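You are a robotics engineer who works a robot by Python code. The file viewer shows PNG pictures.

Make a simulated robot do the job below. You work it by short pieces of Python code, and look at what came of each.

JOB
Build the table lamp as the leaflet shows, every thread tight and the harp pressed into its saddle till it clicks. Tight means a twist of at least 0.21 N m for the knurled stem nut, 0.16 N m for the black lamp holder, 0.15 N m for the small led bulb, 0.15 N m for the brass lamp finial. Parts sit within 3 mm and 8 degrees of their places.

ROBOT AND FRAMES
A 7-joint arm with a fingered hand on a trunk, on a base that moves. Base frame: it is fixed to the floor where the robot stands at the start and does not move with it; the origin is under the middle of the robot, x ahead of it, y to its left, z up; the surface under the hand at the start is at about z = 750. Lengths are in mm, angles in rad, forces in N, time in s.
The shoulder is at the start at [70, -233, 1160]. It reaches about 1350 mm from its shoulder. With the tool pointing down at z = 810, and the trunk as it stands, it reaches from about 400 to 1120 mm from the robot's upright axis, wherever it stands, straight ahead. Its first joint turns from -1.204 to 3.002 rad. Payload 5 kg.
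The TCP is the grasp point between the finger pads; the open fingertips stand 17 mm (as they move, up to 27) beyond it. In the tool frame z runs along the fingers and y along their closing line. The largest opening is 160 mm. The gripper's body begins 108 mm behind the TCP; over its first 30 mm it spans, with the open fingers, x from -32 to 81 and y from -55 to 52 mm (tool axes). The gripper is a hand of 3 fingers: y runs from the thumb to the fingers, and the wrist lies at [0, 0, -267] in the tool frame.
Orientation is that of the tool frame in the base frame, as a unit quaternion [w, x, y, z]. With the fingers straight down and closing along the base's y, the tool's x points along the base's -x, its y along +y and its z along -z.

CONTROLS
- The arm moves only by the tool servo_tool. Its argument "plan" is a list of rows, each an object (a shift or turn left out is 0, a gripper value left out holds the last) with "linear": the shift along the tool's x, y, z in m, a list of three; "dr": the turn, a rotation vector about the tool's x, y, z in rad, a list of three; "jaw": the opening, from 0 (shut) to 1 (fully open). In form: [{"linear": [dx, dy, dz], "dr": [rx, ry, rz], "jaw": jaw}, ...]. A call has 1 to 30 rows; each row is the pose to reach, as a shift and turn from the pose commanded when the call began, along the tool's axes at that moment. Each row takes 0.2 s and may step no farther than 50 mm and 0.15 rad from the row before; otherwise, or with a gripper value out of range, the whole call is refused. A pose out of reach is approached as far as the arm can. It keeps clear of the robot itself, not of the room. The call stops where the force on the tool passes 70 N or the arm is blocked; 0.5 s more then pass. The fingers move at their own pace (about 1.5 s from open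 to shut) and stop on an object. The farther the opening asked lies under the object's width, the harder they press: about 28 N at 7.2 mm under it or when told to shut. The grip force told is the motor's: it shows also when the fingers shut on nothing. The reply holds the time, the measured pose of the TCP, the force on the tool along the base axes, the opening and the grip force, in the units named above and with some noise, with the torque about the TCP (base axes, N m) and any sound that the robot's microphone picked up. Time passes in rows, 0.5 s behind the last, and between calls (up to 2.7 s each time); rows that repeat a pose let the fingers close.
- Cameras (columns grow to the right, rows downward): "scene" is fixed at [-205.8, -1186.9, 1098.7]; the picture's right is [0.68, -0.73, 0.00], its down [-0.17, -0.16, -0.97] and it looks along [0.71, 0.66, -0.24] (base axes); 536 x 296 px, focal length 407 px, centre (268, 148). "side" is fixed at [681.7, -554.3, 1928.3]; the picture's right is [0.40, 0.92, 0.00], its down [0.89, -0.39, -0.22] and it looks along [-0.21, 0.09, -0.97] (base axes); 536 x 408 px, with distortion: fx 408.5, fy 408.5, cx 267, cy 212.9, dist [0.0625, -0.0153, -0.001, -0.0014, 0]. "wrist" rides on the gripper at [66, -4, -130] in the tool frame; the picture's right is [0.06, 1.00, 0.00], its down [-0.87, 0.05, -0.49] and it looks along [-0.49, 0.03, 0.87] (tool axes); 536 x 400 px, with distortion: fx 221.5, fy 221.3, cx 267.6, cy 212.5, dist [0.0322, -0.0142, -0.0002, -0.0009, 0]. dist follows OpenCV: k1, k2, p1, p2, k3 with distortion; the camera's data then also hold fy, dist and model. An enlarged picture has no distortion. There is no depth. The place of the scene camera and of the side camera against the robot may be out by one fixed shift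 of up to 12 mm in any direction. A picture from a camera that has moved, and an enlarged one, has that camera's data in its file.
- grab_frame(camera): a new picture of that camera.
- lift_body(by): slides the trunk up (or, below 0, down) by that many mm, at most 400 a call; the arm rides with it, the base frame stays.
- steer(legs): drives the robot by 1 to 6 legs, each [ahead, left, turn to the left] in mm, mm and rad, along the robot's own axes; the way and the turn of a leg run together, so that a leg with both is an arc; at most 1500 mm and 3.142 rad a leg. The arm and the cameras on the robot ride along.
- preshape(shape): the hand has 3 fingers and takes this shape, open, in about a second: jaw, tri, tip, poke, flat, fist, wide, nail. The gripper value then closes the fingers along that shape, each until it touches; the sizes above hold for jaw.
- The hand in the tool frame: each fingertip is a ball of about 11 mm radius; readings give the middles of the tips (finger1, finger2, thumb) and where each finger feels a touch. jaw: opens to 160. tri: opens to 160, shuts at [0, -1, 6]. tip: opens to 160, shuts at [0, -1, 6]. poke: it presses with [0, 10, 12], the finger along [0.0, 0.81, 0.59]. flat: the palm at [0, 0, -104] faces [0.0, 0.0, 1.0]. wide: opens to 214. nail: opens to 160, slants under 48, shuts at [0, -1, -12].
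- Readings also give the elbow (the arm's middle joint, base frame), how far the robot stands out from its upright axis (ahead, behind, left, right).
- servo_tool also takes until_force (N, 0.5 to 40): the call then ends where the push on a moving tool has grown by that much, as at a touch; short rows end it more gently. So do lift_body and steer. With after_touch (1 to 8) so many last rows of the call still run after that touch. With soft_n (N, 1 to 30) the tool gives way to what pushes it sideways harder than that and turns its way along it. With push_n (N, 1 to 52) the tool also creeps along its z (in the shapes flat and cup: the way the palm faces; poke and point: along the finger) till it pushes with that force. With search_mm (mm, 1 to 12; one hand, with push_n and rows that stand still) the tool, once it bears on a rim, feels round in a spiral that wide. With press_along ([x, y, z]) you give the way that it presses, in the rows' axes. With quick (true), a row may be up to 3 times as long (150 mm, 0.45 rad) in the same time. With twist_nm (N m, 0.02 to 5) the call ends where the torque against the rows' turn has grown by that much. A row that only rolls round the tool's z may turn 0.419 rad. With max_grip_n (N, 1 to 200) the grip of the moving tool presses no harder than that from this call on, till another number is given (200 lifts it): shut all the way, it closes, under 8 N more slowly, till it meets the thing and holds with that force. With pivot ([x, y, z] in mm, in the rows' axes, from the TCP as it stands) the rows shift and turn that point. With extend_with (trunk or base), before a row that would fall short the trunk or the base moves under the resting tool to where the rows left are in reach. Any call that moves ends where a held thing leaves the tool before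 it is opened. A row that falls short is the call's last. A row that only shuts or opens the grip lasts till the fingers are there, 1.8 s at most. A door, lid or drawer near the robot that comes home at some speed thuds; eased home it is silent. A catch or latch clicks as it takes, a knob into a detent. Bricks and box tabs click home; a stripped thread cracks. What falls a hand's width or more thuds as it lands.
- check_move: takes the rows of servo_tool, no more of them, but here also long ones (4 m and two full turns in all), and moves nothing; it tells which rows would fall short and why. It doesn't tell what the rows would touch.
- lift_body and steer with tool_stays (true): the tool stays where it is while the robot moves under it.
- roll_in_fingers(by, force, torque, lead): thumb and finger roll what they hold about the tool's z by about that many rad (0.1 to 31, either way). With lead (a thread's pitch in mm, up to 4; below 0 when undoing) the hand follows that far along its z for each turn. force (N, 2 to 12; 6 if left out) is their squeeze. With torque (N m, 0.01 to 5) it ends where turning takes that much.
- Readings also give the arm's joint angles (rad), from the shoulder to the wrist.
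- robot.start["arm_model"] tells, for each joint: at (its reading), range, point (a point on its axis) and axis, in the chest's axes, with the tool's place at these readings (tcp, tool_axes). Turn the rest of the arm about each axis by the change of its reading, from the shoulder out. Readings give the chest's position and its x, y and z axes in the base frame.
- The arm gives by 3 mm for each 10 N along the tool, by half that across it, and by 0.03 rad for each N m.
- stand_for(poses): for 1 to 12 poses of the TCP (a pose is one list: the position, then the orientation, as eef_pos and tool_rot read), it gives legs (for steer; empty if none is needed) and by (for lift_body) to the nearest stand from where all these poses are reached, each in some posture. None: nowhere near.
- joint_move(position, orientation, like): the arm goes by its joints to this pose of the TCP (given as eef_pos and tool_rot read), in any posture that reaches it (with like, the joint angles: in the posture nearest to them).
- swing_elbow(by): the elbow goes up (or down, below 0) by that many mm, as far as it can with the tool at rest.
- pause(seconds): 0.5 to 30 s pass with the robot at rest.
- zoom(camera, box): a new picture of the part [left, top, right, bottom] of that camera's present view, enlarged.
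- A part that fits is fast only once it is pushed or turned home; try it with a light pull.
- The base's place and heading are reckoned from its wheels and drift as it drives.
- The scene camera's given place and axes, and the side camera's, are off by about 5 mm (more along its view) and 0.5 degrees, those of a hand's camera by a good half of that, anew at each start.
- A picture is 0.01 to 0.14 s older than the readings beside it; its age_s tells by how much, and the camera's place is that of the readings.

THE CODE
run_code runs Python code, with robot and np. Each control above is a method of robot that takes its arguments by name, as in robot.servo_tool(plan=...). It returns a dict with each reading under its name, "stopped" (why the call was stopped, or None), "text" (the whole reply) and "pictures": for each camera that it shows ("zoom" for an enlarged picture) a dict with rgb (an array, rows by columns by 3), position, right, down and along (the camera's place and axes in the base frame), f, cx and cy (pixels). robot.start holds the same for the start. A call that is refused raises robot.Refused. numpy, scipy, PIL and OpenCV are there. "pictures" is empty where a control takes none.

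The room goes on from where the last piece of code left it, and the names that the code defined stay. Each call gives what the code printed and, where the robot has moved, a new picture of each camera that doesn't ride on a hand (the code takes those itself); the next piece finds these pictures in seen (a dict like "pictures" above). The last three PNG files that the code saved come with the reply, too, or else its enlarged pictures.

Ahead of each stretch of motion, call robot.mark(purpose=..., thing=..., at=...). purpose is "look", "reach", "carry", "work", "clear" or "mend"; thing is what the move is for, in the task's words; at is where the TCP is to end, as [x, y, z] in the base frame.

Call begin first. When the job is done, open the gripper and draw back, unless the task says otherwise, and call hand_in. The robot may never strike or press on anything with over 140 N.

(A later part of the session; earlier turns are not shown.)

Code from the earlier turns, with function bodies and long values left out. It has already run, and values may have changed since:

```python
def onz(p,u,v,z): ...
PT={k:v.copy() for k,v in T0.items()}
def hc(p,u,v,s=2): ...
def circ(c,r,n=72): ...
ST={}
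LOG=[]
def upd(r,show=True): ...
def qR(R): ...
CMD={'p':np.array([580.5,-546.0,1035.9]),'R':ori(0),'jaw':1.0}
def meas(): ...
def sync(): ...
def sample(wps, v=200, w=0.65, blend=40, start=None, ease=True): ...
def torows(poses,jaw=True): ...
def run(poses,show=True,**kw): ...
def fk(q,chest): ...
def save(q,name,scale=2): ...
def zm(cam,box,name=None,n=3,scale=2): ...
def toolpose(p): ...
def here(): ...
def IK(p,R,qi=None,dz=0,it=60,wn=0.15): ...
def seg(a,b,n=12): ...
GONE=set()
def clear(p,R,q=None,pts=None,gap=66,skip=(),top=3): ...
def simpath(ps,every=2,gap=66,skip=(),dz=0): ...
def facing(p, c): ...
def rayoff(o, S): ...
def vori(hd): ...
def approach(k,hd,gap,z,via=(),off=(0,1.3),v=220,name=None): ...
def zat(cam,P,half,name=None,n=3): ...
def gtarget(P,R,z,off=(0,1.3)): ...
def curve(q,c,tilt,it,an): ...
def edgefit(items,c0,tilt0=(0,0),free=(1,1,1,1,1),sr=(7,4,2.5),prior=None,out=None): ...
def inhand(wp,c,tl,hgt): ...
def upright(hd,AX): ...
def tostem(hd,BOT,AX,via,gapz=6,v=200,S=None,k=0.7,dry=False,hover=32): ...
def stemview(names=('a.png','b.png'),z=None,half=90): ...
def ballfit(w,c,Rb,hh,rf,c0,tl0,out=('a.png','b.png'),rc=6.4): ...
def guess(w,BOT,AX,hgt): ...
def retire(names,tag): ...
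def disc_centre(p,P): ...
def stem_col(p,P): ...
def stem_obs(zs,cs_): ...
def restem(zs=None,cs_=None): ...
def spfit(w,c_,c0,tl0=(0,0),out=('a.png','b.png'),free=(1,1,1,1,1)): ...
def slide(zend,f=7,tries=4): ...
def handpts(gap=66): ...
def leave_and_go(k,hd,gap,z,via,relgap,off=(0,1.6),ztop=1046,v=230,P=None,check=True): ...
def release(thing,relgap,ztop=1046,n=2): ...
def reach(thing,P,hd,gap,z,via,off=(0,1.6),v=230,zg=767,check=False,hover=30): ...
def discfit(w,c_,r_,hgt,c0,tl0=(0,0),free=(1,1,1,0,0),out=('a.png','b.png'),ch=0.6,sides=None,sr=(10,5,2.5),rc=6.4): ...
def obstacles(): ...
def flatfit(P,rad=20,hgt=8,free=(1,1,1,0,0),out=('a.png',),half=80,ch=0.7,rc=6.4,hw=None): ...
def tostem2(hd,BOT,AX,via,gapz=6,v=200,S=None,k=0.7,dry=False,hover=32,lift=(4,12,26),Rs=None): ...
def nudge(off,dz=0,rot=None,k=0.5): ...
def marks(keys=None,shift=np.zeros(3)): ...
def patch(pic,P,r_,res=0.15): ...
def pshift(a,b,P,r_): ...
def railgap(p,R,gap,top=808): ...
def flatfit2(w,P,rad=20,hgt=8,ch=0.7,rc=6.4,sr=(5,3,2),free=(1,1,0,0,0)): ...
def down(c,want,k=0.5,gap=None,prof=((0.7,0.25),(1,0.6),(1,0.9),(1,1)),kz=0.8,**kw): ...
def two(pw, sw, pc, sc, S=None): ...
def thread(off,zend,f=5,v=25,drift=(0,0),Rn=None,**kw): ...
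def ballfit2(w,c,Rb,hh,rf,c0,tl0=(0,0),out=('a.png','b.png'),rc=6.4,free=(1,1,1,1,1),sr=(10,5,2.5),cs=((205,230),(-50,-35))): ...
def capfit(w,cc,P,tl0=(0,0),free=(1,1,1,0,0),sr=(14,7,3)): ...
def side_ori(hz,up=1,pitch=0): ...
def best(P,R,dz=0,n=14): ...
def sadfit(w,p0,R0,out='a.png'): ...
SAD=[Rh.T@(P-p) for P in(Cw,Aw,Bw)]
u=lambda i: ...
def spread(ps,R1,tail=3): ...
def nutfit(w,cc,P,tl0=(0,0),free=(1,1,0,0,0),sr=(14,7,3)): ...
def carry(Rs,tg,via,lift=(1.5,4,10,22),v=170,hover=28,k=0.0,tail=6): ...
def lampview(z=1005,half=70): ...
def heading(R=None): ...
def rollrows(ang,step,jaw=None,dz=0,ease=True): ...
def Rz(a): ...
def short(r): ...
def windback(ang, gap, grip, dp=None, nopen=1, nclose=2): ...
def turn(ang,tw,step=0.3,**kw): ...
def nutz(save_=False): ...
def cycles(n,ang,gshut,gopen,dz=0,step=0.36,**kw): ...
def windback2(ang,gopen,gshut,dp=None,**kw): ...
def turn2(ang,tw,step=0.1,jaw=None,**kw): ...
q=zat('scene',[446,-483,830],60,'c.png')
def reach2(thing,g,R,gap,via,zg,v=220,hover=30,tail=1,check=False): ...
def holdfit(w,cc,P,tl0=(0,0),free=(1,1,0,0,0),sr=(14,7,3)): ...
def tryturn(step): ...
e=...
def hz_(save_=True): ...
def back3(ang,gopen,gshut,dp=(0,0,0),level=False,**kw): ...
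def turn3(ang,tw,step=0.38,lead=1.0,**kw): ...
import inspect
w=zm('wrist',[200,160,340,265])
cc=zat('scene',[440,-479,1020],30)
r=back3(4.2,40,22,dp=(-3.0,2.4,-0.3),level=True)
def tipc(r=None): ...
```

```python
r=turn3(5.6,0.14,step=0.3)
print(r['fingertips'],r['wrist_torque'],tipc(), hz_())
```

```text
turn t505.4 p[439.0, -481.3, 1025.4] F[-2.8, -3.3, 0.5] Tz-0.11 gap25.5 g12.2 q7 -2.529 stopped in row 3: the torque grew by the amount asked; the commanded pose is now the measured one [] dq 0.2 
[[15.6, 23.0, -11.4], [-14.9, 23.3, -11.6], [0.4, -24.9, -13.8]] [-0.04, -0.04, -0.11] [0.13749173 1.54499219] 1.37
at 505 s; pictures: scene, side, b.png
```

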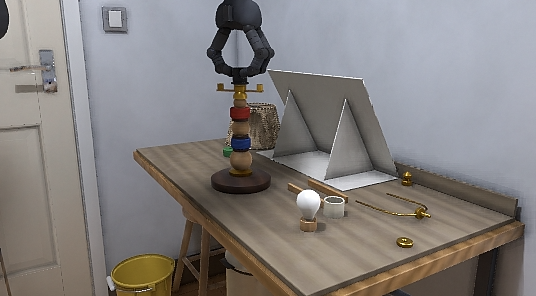

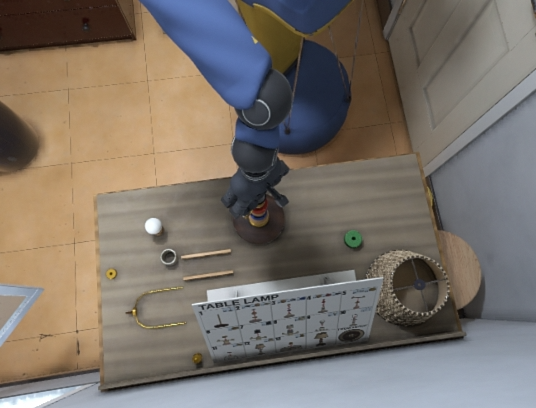

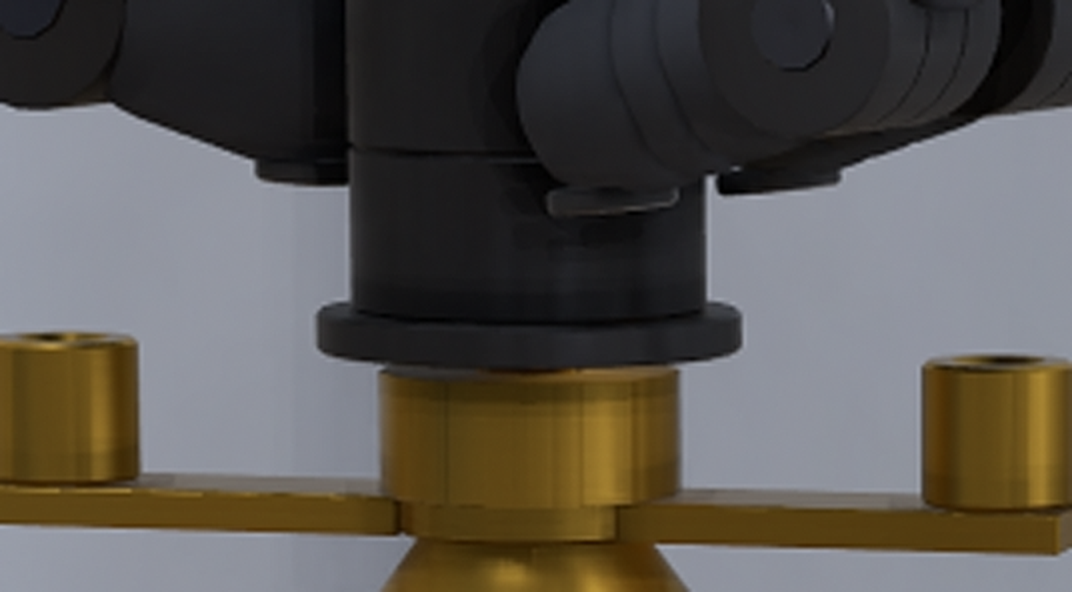

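```python
w=zm('wrist',[190,100,350,260],'a.png'); s_=zat('side',[440,-480,1010],25,'b.png'); cc=zat('scene',[440,-480,1008],16,'c.png')
print([ (l['clock'],l['wrist_torque'],l['force'],l['joint angles'][6]) for l in LOG[-12:]])
```

```text
[(457.8, [0.02, 0.03, 0.04], [0.6, 2.1, -0.9], -2.152), (461.3, [-0.04, -0.08, 0.05], [-3.5, -0.5, -1.4], 2.806), (467.1, [-0.17, -0.07, 0.04], [0.4, -0.4, 0.3], -2.707), (470.6, [0.0, -0.03, 0.08], [0.0, -3.7, 0.8], 2.805), (476.4, [-0.13, -0.09, -0.04], [-1.0, 1.2, -0.1], -2.705), (479.9, [0.0, -0.1, 0.06], [2.4, 0.1, 0.4], 2.805), (485.7, [-0.19, -0.09, -0.01], [-0.8, 2.3, -0.5], -2.709), (489.2, [-0.04, -0.06, 0.02], [-4.3, -1.3, 0.8], 2.801), (495.4, [-0.17, -0.1, 0.02], [-1.8, 1.7, 0.5], -2.709), (498.6, [0.09, -0.12, -0.14], [-4.8, -0.6, 0.2], 1.398), (504.4, [-0.21, -0.06, 0.02], [0.2, 2.2, -0.2], -2.726), (505.4, [-0.04, -0.04, -0.11], [-2.8, -3.3, 0.5], -2.529)]
at 505 s; pictures: a.png, b.png, c.png
```

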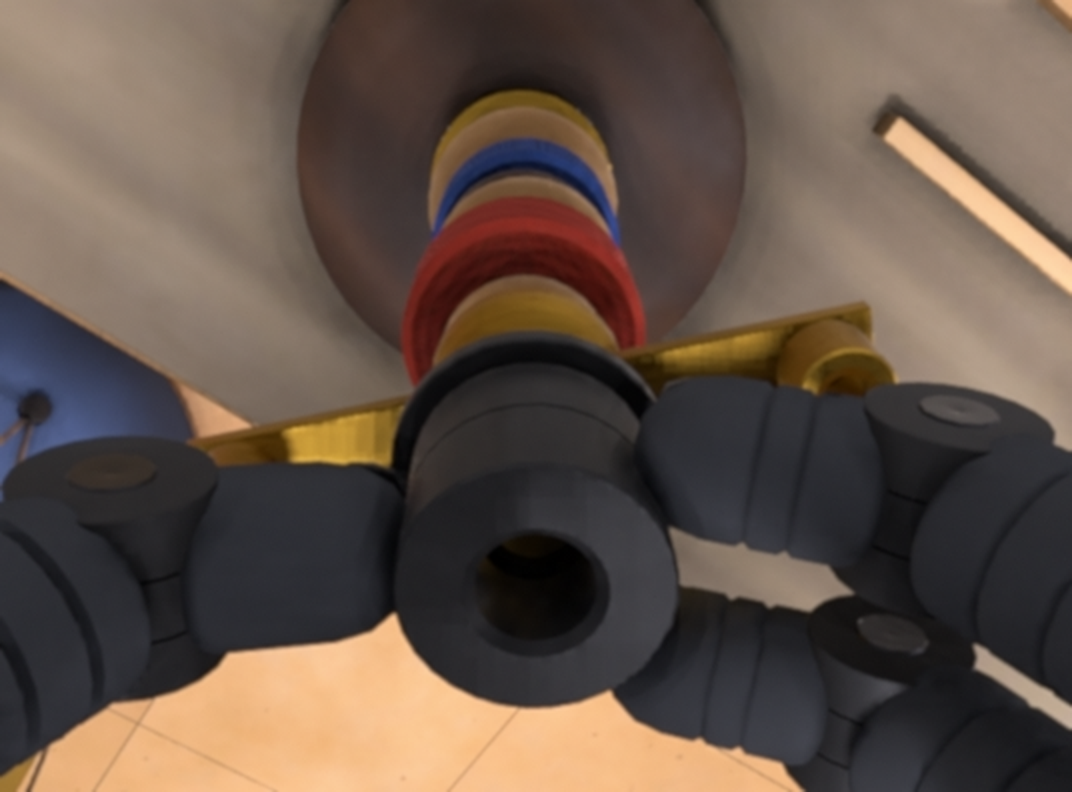

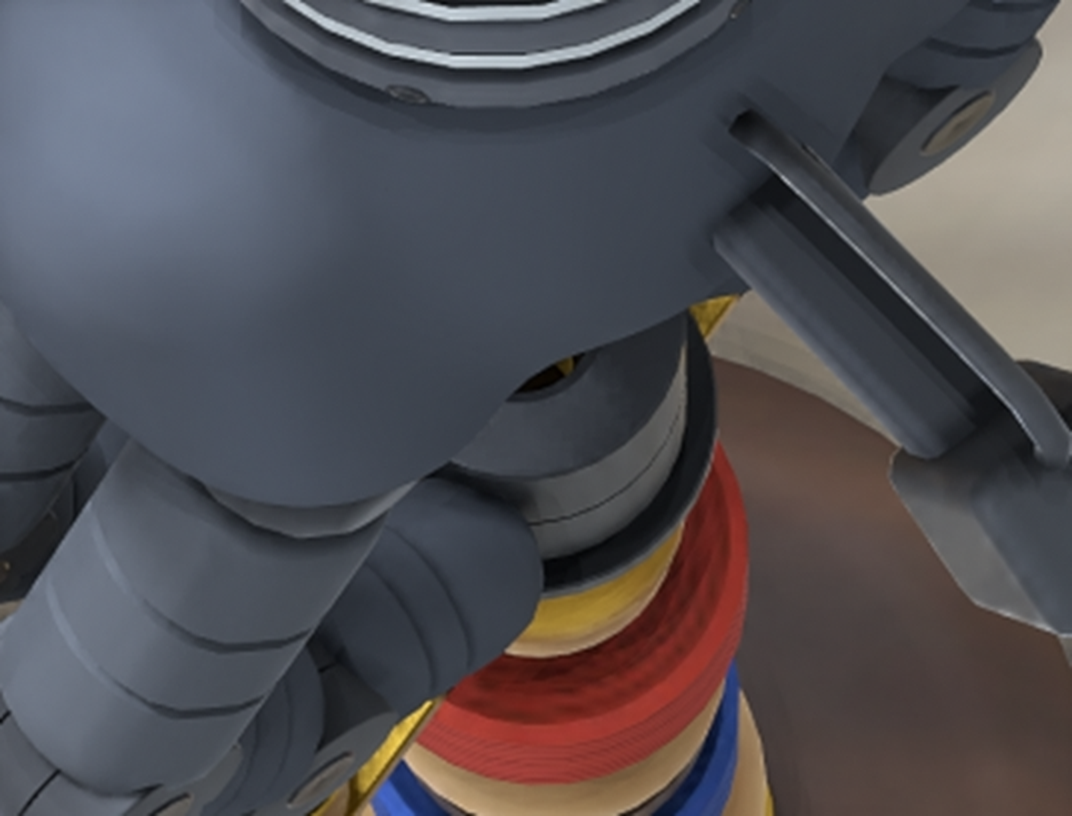

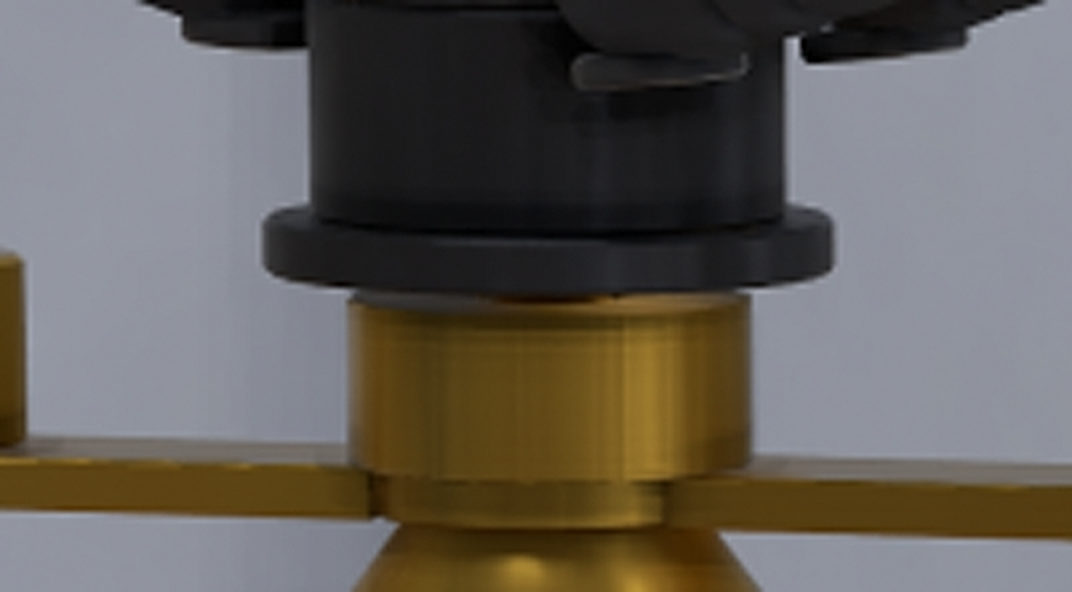

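```python
A=onz(*hc(w,195,440),994.); B=onz(*hc(w,865,303),994.); d=B-A; print(A.round(1),B.round(1),np.degrees(np.arctan2(d[1],d[0])), heading(toolpose(w)[1]))
```

```text
[ 419.4 -432.   994. ] [ 476.5 -525.7  994. ] -58.643600357808715 -164.3054951398827
at 505 s; pictures: none, as the robot has not moved
```

```python
r=turn2(0.3,0.31,step=0.02)
print(r['text'])
```

```text
turn t510.3 p[439.4, -481.4, 1025.6] F[1.4, -3.9, 0.3] Tz0.18 gap25.6 g14.1 q7 -2.258  [] dq 0.27 [0.01, 0.02, 0.18] [[9.0, 15.2, -4.5], [-10.1, 17.0, -6.0], [-1.3, -15.2, -13.2]]
clock: 510.3
eef_pos: [439.4, -481.4, 1025.6]
tool_rot: [0.004, 1.0, -0.01, 0.003]
force: [1.4, -3.9, 0.3]
wrist_torque: [0.01, 0.02, 0.18]
finger_gap: 25.6
gripper_force: 14.1
shape: nail
fingertips: [[14.8, 21.7, -12.0], [-14.7, 23.9, -12.5], [0.5, -25.2, -13.7]]
touch: [[9.0, 15.2, -4.5], [-10.1, 17.0, -6.0], [-1.3, -15.2, -13.2]]
joint angles: [0.33, 2.344, -0.487, 2.183, -1.08, 0.534, -2.258]
elbow: [51.0, -636.7, 1529.0]
joints allow a turn about the tool's z of: [5.236, -0.698]
trunk travel left (down, up): [-551.0, 389.0]
robot x, y, heading: [-199.1, -32.0, 0.434]
stands out: [484.0, 280.0, 280.0, 760.0]
chest position: [-197.8, -42.9, 1159.8]
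chest axes: [[0.9092, 0.4164, -0.0011], [-0.4164, 0.9092, 0.0062], [0.0036, -0.0052, 1.0]]
at 510 s; pictures: scene, side
```

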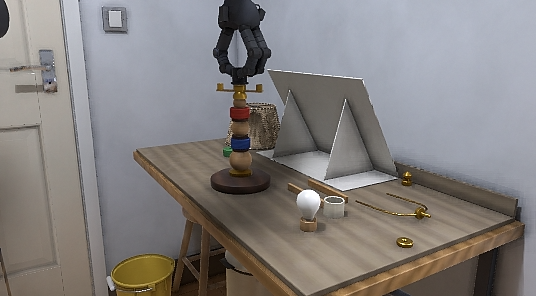

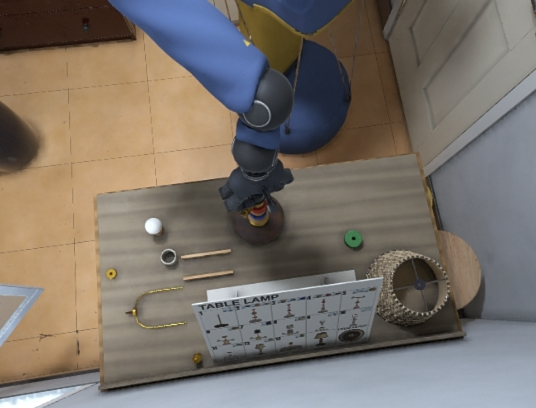

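```python
w=zm('wrist',[190,100,350,260],'a.png'); cc=zat('scene',[440,-480,1008],30,'c.png')
```

```text
at 510 s; pictures: a.png, c.png
```

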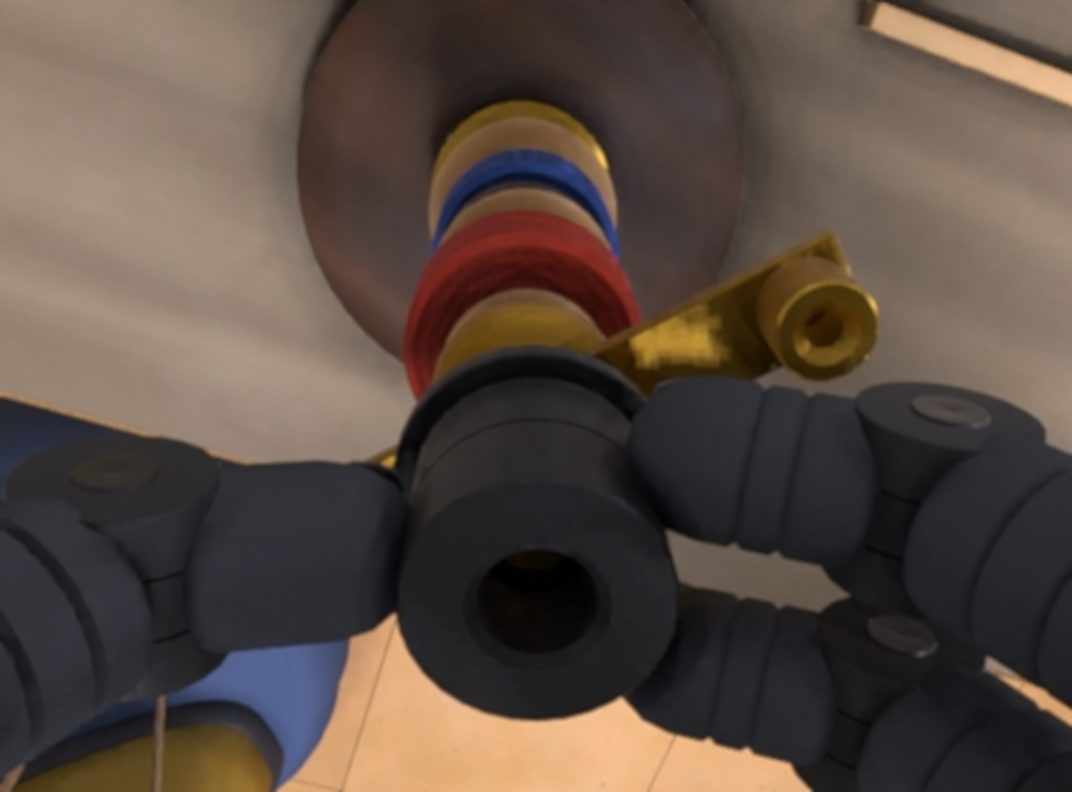

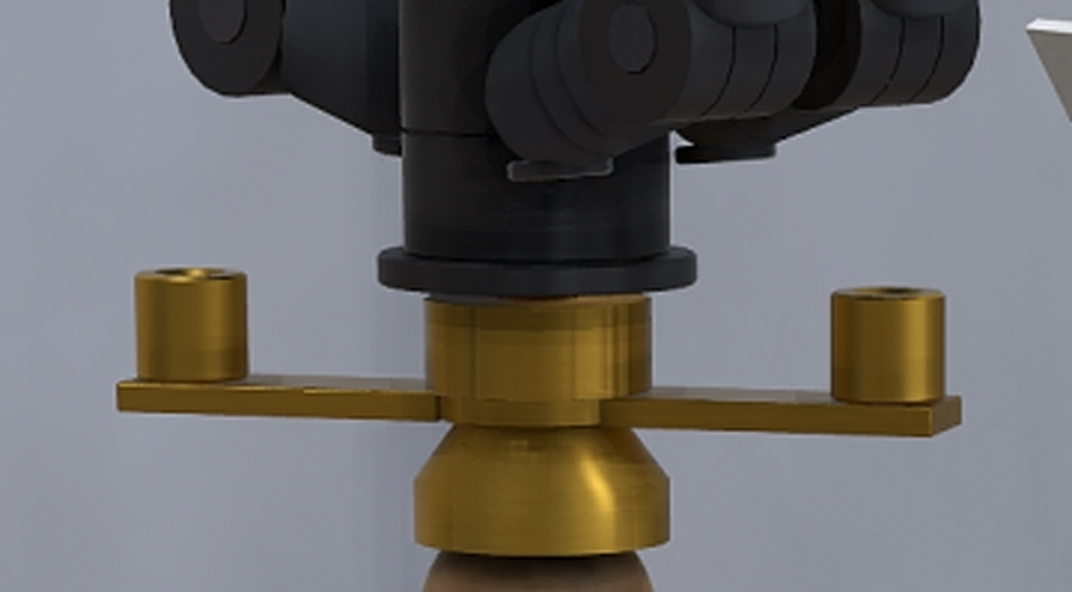

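```python
A=onz(*hc(w,378,459),994.); B=onz(*hc(w,830,233),994.); d=B-A; print('saddle',np.degrees(np.arctan2(d[1],d[0])))
rows=rollrows(0.12,0.02,jaw=19/160); rows+=[rows[-1]]*2
q0=ST['joint angles'][6]
r=upd(robot.servo_tool(plan=rows,twist_nm=0.1),False); print(r['text']); CMD['jaw']=19/160
CMD['R']=CMD['R']@Rz(r['joint angles'][6]-q0)
w=zm('wrist',[190,100,350,260],'a.png')
```

```text
saddle -59.85959548748731
clock: 511.4
eef_pos: [439.2, -481.2, 1026.0]
tool_rot: [0.006, 0.999, -0.031, 0.004]
force: [-5.4, 0.3, 0.6]
wrist_torque: [-0.06, 0.03, -0.05]
finger_gap: 24.8
gripper_force: 24.6
shape: nail
fingertips: [[14.8, 21.7, -12.0], [-14.7, 23.9, -12.5], [0.1, -24.0, -12.7]]
touch: [[9.4, 14.8, -3.7], [-9.9, 17.7, -4.4], [-1.8, -16.3, -13.5]]
joint angles: [0.332, 2.34, -0.485, 2.185, -1.086, 0.531, -2.217]
elbow: [48.9, -635.8, 1528.9]
joints allow a turn about the tool's z of: [5.236, -0.698]
trunk travel left (down, up): [-550.0, 390.0]
robot x, y, heading: [-199.2, -31.9, 0.434]
stands out: [482.0, 280.0, 280.0, 758.0]
chest position: [-198.0, -43.3, 1158.7]
chest axes: [[0.9091, 0.4167, -0.0008], [-0.4166, 0.9091, 0.0054], [0.003, -0.0046, 1.0]]
stopped in row 4: the torque grew by the amount asked; the commanded pose is now the measured one
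at 511 s; pictures: scene, side, a.png
```

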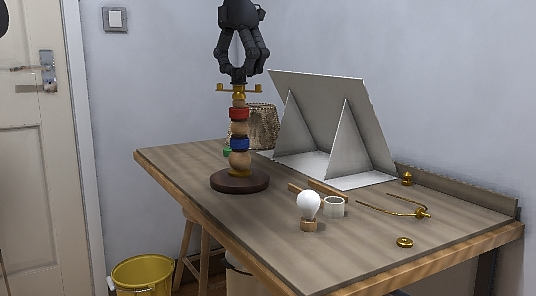

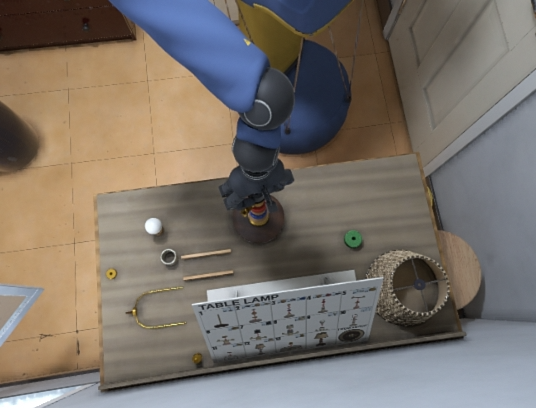

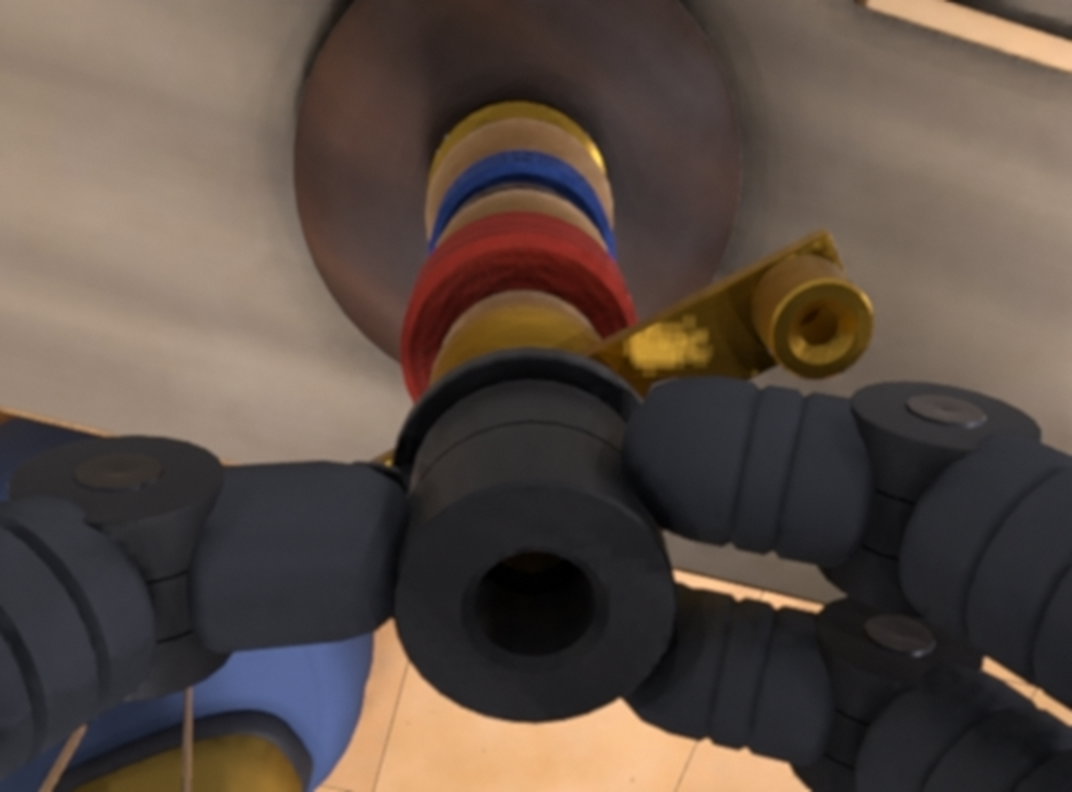

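```python
sa=zat('side',[420,-750,790],36,'a.png'); sc=zat('scene',[400,-758,795],36,'b.png')
print(PT)
```

```text
{'blue': array([ 304.11444081, -862.31394366,  784.92216245]), 'cap': array([ 301.86118887, -631.23282498,  777.82789875]), 'ballM': array([ 386.63161747, -629.4799422 ,  795.91184831]), 'sleeve': array([ 445.40076247, -755.90219395,  793.30265054]), 'holder': array([ 438.83171981, -849.10208578,  799.22209107]), 'washer': array([ 421.35913483, -920.8708039 ,  769.9311621 ]), 'foot': array([ 668.42300061, -832.67902635,  776.3769607 ]), 'finial': array([ 725.47681853, -780.59361665,  797.89169088]), 'sp1': array([ 683.99892948, -948.88918586,  770.30621841]), 'harp_tip': array([ 539.93517497, -916.27901983,  775.93381303]), 'harp_l1': array([ 536.7917409 , -751.28834208,  764.12765713]), 'harp_l2': array([ 628.71377199, -777.9708834 ,  764.12205266]), 'red': array([ 440.50439717, -303.22456513,  785.75532324]), 'nut': array([ 518.49056825, -319.79591014,  773.93335321]), 'green': array([ 601.84778031, -258.69512602,  785.9182125 ]), 'ballL': array([ 434.165921  , -158.13788206,  807.93875908]), 'ballS': array([572.71672248, -24.96272866, 785.25965978]), 'sp2': array([484.31428329, -25.79884711, 770.29688953]), 'sp3': array([624.75515712, -85.2966239 , 770.3345165 ]), 'sad1': array([ 524.86718694, -241.32730628,  779.98093545]), 'sad2': array([ 566.22262341, -154.94367573,  779.94049616]), 'bulbc': array([ 354.61487037, -760.5186677 ,  817.03569233]), 'stem0': array([ 441.80996088, -480.7267279 ,  789.9       ]), 'stem1': array([ 438.5 , -479.4 , 1018.78]), 'lf1': array([ 570.18014076, -695.45604384,  765.33797983]), 'f1': array([ 560.63365343, -456.34021666, 1029.16685825]), 'f2': array([ 590.62626556, -456.53203698, 1028.82933706]), 'th': array([ 574.74683892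, -638.31665359, 1030.35542758]), 'lf2': array([ 681.98958421, -291.42103367,  764.86283726]), 'lfTR': array([ 609.70362414, -705.81404354, 1025.92478499]), 'f1b': array([ 605.7399431 , -775.77284986,  888.17580827]), 'f2b': array([ 633.50069052, -779.85167069,  898.95262074]), 'thb': array([ 606.99533461, -865.91565254,  895.0000574 ]), 't0c': array([ 659.27854688, -784.58632885,  809.93860994]), 't1c': array([ 686.03413377, -785.3441622 ,  823.56949825]), 't2c': array([ 675.95987595, -873.08892117,  809.84590816]), 'foot2': array([ 669.04535749, -830.38908481,  776.36528323]), 't0d': array([ 685.60826332, -867.07645632,  821.18160843]), 't2d': array([ 665.91568898, -784.83959415,  791.27346836]), 'stem0_a': array([ 446.70927082, -484.47154651,  789.88929806]), 'stem1_a': array([ 446.62675782, -484.3610536 , 1018.77531086]), 'shade': array([ 777.52900733, -189.53835087,  895.48045817]), 'sadc': array([ 546.26307607, -197.20925261,  765.3       ])}
at 511 s; pictures: a.png, b.png
```

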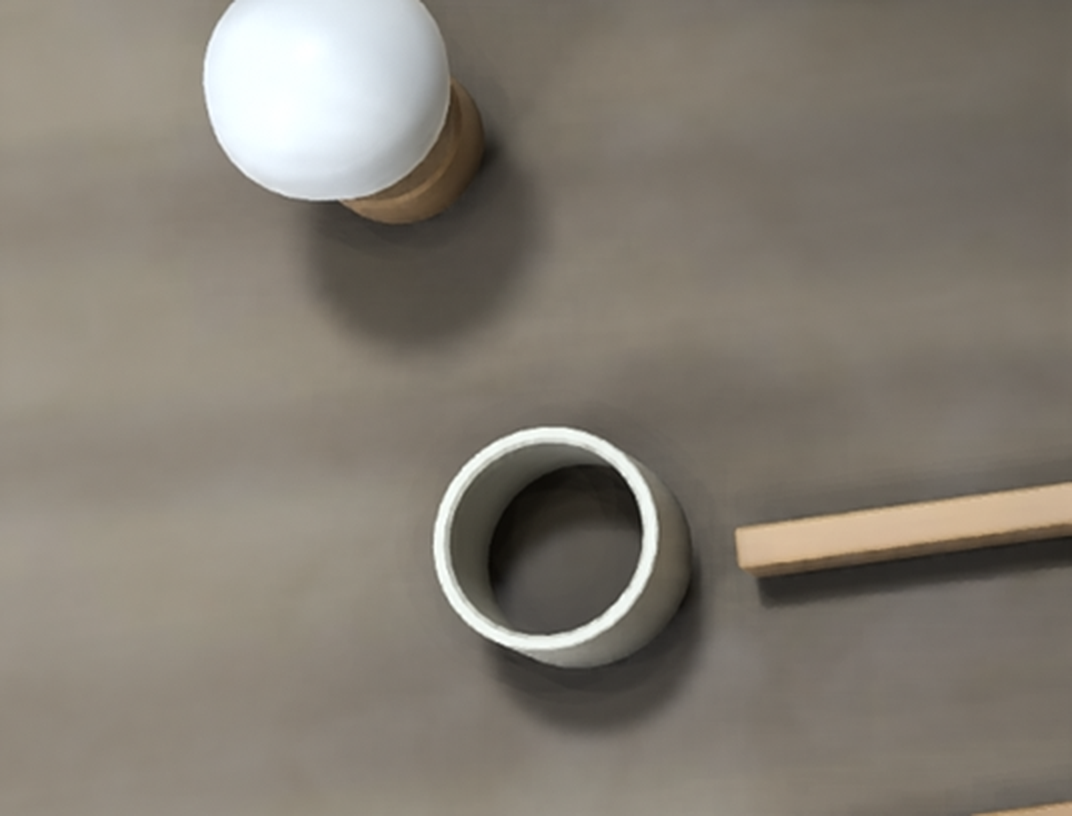

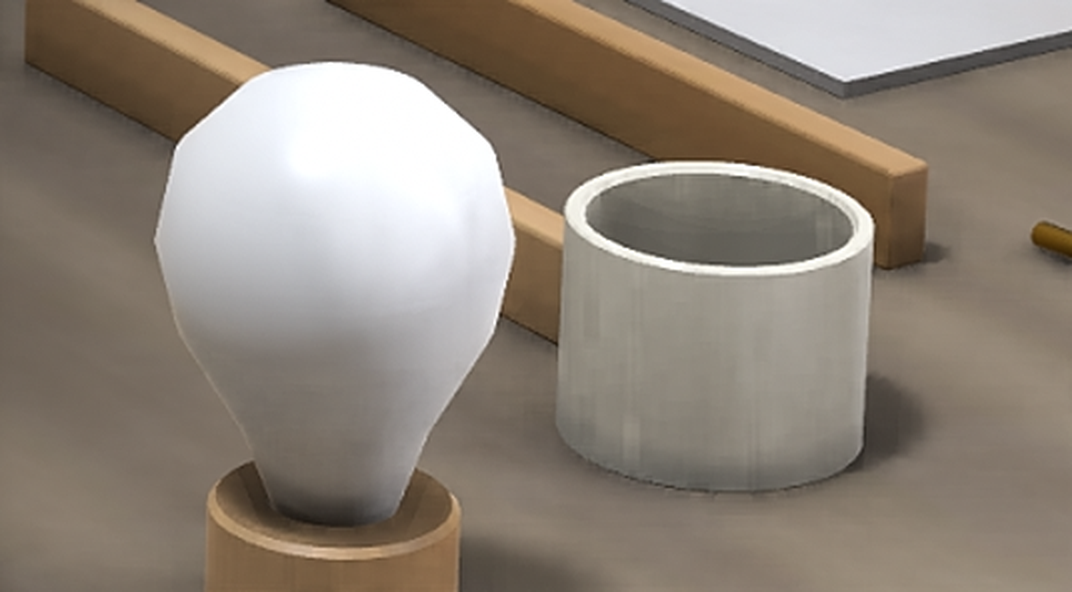

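```python
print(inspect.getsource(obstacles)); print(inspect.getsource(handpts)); print(GONE)
it=[(sa,19.7,0,(-180,180)),(sc,20.9,(-6,-24),1,'C'),(sc,20.9,(-6,-24),-1,'C'),(sc,20.9,-31,(-60,60)),(sa,18.3,-0.3,(-180,180))]
it=[(sa,20.9,0,(100,260)),(sc,20.9,(-6,-24),1,'C'),(sc,20.9,(-6,-24),-1,'C'),(sc,20.9,-31,(-60,60)),(sa,18.3,-0.3,(-180,180))]
print(edgefit(it,PT['sleeve'],free=(1,1,1,0,0),out=('a.png','b.png')))
SL=PT['sleeve']
for hd in (20,30,40,50,115,125,135,145,160,178,190,200):
    R=vori(hd); g=gtarget(SL,R,773.); q,e,pts=IK(g,R,np.r_[ST['joint angles'][:6],-2.2+np.radians(178-hd)])
    print(hd,round(e),q.round(2),clear(g,R,q,pts,52,skip=('sleeve',),top=4))
```

```text
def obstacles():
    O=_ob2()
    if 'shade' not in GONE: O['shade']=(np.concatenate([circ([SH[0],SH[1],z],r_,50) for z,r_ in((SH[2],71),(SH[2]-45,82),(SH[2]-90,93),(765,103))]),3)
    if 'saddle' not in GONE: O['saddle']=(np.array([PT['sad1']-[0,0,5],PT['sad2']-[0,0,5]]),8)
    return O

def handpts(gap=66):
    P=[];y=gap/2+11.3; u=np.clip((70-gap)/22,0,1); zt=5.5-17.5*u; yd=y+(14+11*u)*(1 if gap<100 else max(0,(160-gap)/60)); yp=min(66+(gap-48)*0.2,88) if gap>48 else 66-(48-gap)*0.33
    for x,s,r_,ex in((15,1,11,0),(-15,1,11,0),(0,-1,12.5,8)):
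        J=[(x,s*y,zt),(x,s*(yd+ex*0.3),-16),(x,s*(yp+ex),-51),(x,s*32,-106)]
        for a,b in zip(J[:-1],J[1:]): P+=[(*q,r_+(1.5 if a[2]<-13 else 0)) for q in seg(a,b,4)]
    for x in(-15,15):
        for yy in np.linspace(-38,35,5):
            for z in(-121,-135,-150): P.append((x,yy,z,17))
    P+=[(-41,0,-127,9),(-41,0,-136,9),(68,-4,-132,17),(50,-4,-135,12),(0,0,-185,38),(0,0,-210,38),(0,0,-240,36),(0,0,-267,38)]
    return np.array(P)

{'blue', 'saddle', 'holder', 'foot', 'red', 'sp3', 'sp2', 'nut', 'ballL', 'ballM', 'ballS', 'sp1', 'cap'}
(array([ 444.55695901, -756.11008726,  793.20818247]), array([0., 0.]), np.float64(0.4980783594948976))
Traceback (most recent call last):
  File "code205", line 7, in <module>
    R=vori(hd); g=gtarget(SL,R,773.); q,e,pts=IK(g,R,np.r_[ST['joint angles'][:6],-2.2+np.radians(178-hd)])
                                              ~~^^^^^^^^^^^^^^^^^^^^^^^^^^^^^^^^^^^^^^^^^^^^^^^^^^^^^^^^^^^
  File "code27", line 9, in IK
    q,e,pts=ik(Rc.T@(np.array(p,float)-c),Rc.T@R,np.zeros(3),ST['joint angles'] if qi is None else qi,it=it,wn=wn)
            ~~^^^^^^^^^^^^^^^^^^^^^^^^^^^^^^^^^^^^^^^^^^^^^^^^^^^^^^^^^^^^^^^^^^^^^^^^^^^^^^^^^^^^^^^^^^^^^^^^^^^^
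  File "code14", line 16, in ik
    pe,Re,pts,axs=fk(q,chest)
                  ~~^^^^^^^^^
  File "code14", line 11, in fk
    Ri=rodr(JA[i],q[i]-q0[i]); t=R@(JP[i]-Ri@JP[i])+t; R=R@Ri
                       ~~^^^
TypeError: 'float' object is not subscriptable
at 511 s; pictures: a.png, b.png
```

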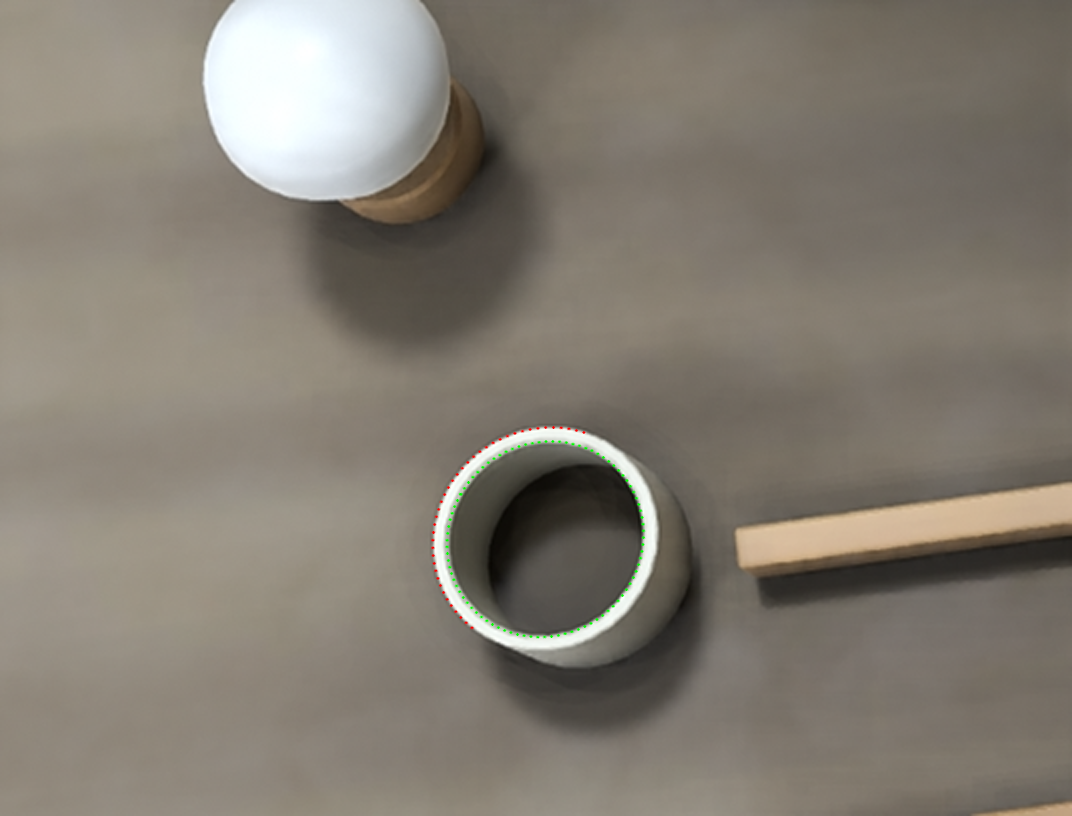

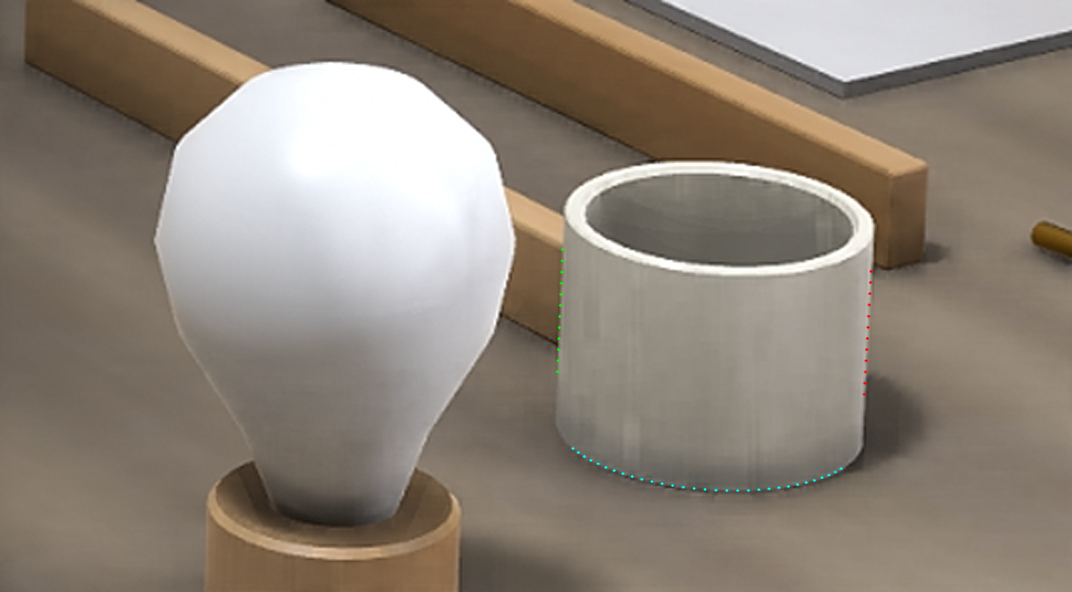

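```python
am=robot.start['arm_model']; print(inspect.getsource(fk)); print(type(am), (am.keys() if isinstance(am,dict) else am[0]))
js=am['joints'] if isinstance(am,dict) and 'joints' in am else am
q0=np.array([j['at'] for j in js]); print(q0)
q,e,pts=IK(*meas(),it=1); print(e,q.round(2),ST['joint angles'])
SL=np.array([444.9,-756.0,793.2])
for hd in (20,30,40,50,115,125,135,145,160,178,190,200):
    R=vori(hd); g=gtarget(SL,R,773.); q,e,pts=IK(g,R,np.r_[ST['joint angles'][:6],-2.2+np.radians(178-hd)])
    print(hd,round(e),q.round(2),clear(g,R,q,pts,52,skip=('sleeve',),top=4))
print({k:(v[0].mean(0).round(0),v[1]) for k,v in obstacles().items()})
```

```text
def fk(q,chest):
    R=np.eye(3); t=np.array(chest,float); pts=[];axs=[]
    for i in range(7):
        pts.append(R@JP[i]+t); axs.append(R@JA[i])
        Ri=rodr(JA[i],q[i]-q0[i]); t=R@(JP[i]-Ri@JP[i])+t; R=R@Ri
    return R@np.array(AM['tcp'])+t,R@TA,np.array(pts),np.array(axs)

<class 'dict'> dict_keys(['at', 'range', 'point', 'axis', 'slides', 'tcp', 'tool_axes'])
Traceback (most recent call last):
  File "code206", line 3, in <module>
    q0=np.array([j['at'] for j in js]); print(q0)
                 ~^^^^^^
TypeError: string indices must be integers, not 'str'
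at 511 s; pictures: none, as the robot has not moved
```

```python
q0=np.array(am['at']); print(q0)
q,e,pts=IK(*meas(),it=1); print(e,q.round(2),ST['joint angles'])
SL=np.array([444.9,-756.0,793.2])
for hd in (20,30,40,50,115,125,135,145,160,178,190,200):
    R=vori(hd); g=gtarget(SL,R,773.); q,e,pts=IK(g,R,np.r_[ST['joint angles'][:6],-2.2+np.radians(178-hd)])
    print(hd,round(e),q.round(2),clear(g,R,q,pts,52,skip=('sleeve',),top=4))
print({k:(v[0].mean(0).round(0),v[1]) for k,v in obstacles().items()})
```

```text
[-0.19967  2.18952  0.24086  2.03802 -1.26885  0.52657  0.68941]
0.15242716765546205 [ 0.32  2.33 -0.49  2.17 -1.08  0.53 -2.23] [0.332, 2.34, -0.485, 2.185, -1.086, 0.531, -2.217]
20 0 [ 0.41  2.07 -1.14  1.75 -0.83  0.35  0.01] [(6, 'table'), (36, 'harpw'), (45, 'bulb'), (83, 'hub')]
30 0 [ 0.41  2.07 -1.14  1.74 -0.84  0.36 -0.17] [(6, 'table'), (28, 'harpw'), (34, 'bulb'), (79, 'hub')]
40 0 [ 0.4   2.07 -1.14  1.74 -0.84  0.36 -0.34] [(6, 'table'), (22, 'bulb'), (22, 'harpw'), (78, 'hub')]
50 0 [ 0.4   2.07 -1.13  1.74 -0.84  0.35 -0.51] [(6, 'table'), (11, 'bulb'), (18, 'harpw'), (81, 'hub')]
115 0 [ 0.39  2.07 -1.12  1.75 -0.84  0.34 -1.64] [(-7, 'bulb'), (6, 'table'), (31, 'harpw'), (116, 'strut0.2')]
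125 0 [ 0.38  2.07 -1.12  1.76 -0.84  0.34 -1.81] [(0, 'bulb'), (6, 'table'), (40, 'harpw'), (112, 'strut0.2')]
135 0 [ 0.37  2.08 -1.12  1.76 -0.83  0.34 -1.98] [(6, 'table'), (11, 'bulb'), (50, 'harpw'), (112, 'strut0.2')]
145 0 [ 0.36  2.08 -1.12  1.76 -0.81  0.34 -2.15] [(6, 'table'), (21, 'bulb'), (60, 'harpw'), (116, 'strut0.2')]
160 0 [ 0.33  2.09 -1.11  1.77 -0.78  0.34 -2.39] [(6, 'table'), (38, 'bulb'), (63, 'harpw'), (108, 'hub')]
178 0 [ 0.23  2.12 -1.1   1.78 -0.68  0.36 -2.67] [(6, 'table'), (47, 'harpw'), (53, 'bulb'), (94, 'hub')]
190 0 [ 0.12  2.15 -1.09  1.79 -0.57  0.39 -2.83] [(6, 'table'), (37, 'harpw'), (61, 'bulb'), (88, 'hub')]
200 0 [-0.08  2.22 -1.08  1.8  -0.34  0.42 -2.9 ] [(6, 'table'), (31, 'harpw'), (59, 'bulb'), (86, 'hub')]
{'leaflet': (array([ 730., -520.,  895.]), 3), 'strut0.2': (array([ 623., -631.,  869.]), 3), 'strut0.8': (array([ 695., -373.,  869.]), 3), 'bulb': (array([ 355., -761.,  817.]), 23), 'sleeve': (array([ 447., -756.,  786.]), 1), 'finial': (array([ 726., -781.,  789.]), 1), 'green': (array([ 603., -259.,  780.]), 1), 'stem': (array([ 440., -480.,  904.]), 5), 'rail': (array([ 820., -563.,  807.]), 3), 'hub': (array([ 546., -893.,  776.]), 12.5), 'harpw': (array([ 569., -815.,  768.]), 2.5), 'shade': (array([ 779., -190.,  829.]), 3)}
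at 511 s; pictures: none, as the robot has not moved
```

```python
ra=onz(*hc(sa,740,550),776.); rb=onz(*hc(sa,1072,509),776.); u=(rb-ra)/np.linalg.norm(rb-ra); print(ra.round(1),u.round(3), np.degrees(np.arctan2(*(ra-SL)[1::-1])),np.linalg.norm((ra-SL)[:2]))
r2=onz(*hc(sc,908,168),776.); print(r2)
_ob3=obstacles
def obstacles():
    O=_ob3()
    O['wrail']=(np.concatenate([seg(a+u*3-[0,0,z],a+u*137-[0,0,z],45) for a in(ra,r2) for z in(3,9)]),4.5)
    S=PT['stem1']; O['stem']=(np.concatenate([circ([S[0],S[1],z],r_,16) for z,r_ in((1045,15),(1030,15),(1012,18),(1000,14),(985,14),(950,22),(915,20),(875,22),(835,26),(790,66))]),3)
    O['sock']=(np.array([np.r_[S[:2],1003]+s*48*np.array([np.cos(np.radians(SAD)),np.sin(np.radians(SAD)),0]) for s in(-1,1)]),8)
    return O
SAD=-62.
for hd in (30,130,135,140,145,190):
    R=vori(hd); g=gtarget(SL,R,773.); q,e,pts=IK(g,R,np.r_[ST['joint angles'][:6],-2.2+np.radians(178-hd)])
    print(hd,round(e),q.round(2),clear(g,R,q,pts,50,skip=('sleeve',),top=4))
```

```text
[ 457.7 -725.8  776. ] [0.279 0.96  0.   ] 66.95151531541154 32.80791772136822
[ 518.62860154 -739.77249334  776.        ]
30 0 [ 0.41  2.07 -1.14  1.74 -0.84  0.36 -0.17] [(6, 'wrail'), (8, 'table'), (28, 'harpw'), (33, 'bulb')]
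130 0 [ 0.38  2.07 -1.12  1.76 -0.83  0.34 -1.89] [(3, 'wrail'), (5, 'bulb'), (8, 'table'), (45, 'harpw')]
135 0 [ 0.37  2.08 -1.12  1.76 -0.83  0.34 -1.98] [(1, 'wrail'), (8, 'table'), (11, 'bulb'), (50, 'harpw')]
140 0 [ 0.37  2.08 -1.12  1.76 -0.82  0.34 -2.06] [(-2, 'wrail'), (8, 'table'), (16, 'bulb'), (55, 'harpw')]
145 0 [ 0.36  2.08 -1.12  1.76 -0.81  0.34 -2.15] [(-4, 'wrail'), (8, 'table'), (21, 'bulb'), (60, 'harpw')]
190 0 [ 0.12  2.15 -1.09  1.79 -0.57  0.39 -2.83] [(6, 'wrail'), (8, 'table'), (37, 'harpw'), (60, 'bulb')]
at 511 s; pictures: none, as the robot has not moved
```

```python
sync(); p0=CMD['p'].copy(); R0=CMD['R']; Rg=vori(188); g=gtarget(SL,Rg,802.)
pre=[(p0,R0,34/160),(p0+[0,0,1],R0,44/160),(p0+[0,0,8],R0,50/160)]
ps=sample([(p0+[0,0,48],R0,50),([442,-640,1040],None,50),(g+[0,0,60],None,50),(g,None,50)],v=230,blend=50,start=pre[-1])
ps=pre+spread(ps,Rg,2)+[(g,Rg,50/160)]*2
simpath(ps,2,skip=('sleeve',)); print(len(ps),robot.check_move(plan=torows(ps[:30],False))['text'].split('\n')[0])
```

```text
0 [ 439. -481. 1026.] e0 m0.25 j2 [ 0.3  2.3 -0.5  2.2 -1.1  0.5 -2.2] [  53. -644. 1520.] [(-1, 'stem'), (19, 'sock'), (184, 'leaflet')]
2 [ 439. -481. 1034.] e0 m0.25 j2 [ 0.3  2.3 -0.5  2.2 -1.1  0.5 -2.2] [  51. -645. 1518.] [(5, 'stem'), (24, 'sock'), (184, 'leaflet')]
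4 [ 440. -507. 1068.] e0 m0.21 j2 [ 0.4  2.4 -0.5  2.1 -1.2  0.6 -2.4] [  31. -638. 1531.] [(18, 'stem'), (61, 'sock'), (182, 'leaflet')]
6 [ 441. -592. 1050.] e0 m0.20 j2 [ 0.4  2.4 -0.7  2.  -1.1  0.6 -2.6] [  18. -647. 1523.] [(23, 'stem'), (44, 'sock'), (152, 'leaflet')]
8 [ 442. -660. 1008.] e0 m0.23 j2 [ 0.4  2.3 -0.8  1.9 -1.1  0.5 -2.7] [  24. -657. 1510.] [(59, 'sock'), (74, 'stem'), (134, 'leaflet')]
10 [ 444. -707.  937.] e0 m0.20 j7 [ 0.4  2.3 -0.9  1.9 -1.   0.5 -2.8] [  47. -672. 1485.] [(89, 'leaflet'), (92, 'sock'), (119, 'bulb')]
12 [ 445. -750.  863.] e0 m0.13 j7 [ 0.3  2.2 -1.   1.8 -0.8  0.4 -2.9] [  81. -682. 1459.] [(68, 'bulb'), (85, 'wrail'), (87, 'leaflet')]
14 [ 445. -755.  802.] e0 m0.15 j7 [ 0.2  2.2 -1.1  1.8 -0.7  0.4 -2.8] [ 112. -686. 1438.] [(26, 'wrail'), (37, 'table'), (53, 'bulb')]
16 [ 445. -755.  802.] e0 m0.18 j7 [ 0.2  2.2 -1.1  1.8 -0.6  0.4 -2.8] [ 124. -674. 1450.] [(26, 'wrail'), (37, 'table'), (53, 'bulb')]
17 every row is in reach
at 511 s; pictures: scene, side
```

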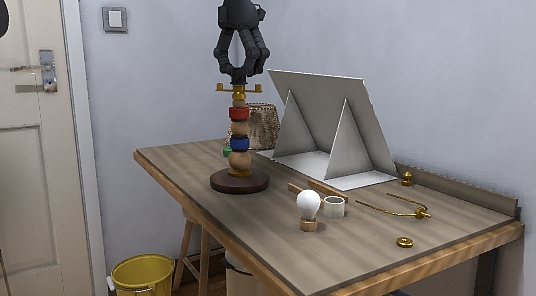

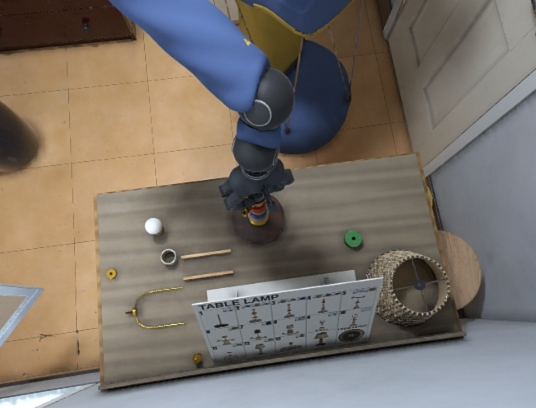

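```python
robot.mark(purpose='clear',thing='black lamp holder',at=[float(p0[0]),float(p0[1]),1064.])
r=run(pre+[(p0+[0,0,z],R0,50/160) for z in(22,34,38)])
wl=zm('wrist',[190,100,350,220]); cl=zat('scene',[440,-480,1025],30); save(wl,'a.png',2); save(cl,'b.png',2)
r=reach2('cream sleeve',g,Rg,50,[[441,-560,1070],[442,-660,1020]],774.,v=230,hover=60)
w=zm('wrist',[200,110,340,215],'c.png')
```

```text
clock: 515.1 | eef_pos: [440.1, -481.7, 1063.1] | tool_rot: [0.004, 0.999, -0.033, 0.004] | force: [0.6, 2.1, -0.4] | wrist_torque: [0.0, 0.03, -0.03] | finger_gap: 49.9 | gripper_force: 0.0 | fingertips: [[15.0, 35.1, -10.0], [-15.0, 34.6, -10.2], [0.2, -37.0, -11.6]] | elbow: [37.9, -641.7, 1528.0] | joints allow a turn about the tool's z of: [5.236, -0.698]
clock: 517.7 | eef_pos: [443.9, -755.7, 803.1] | tool_rot: [0.006, 0.998, 0.069, 0.003] | force: [-0.4, 0.6, -0.6] | mean force: [-0.04, -0.04, 0.04] | wrist_torque: [-0.01, 0.0, -0.02] | finger_gap: 49.9 | gripper_force: 0.1 | fingertips: [[15.0, 35.1, -10.0], [-15.0, 34.6, -10.2], [0.2, -37.0, -11.6]] | elbow: [76.9, -714.3, 1399.8] | joints allow a turn about the tool's z of: [6.109, -0.175]
off [-1.1 -1.8  1.7]
at 518 s; pictures: scene, side, a.png, b.png, c.png
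```

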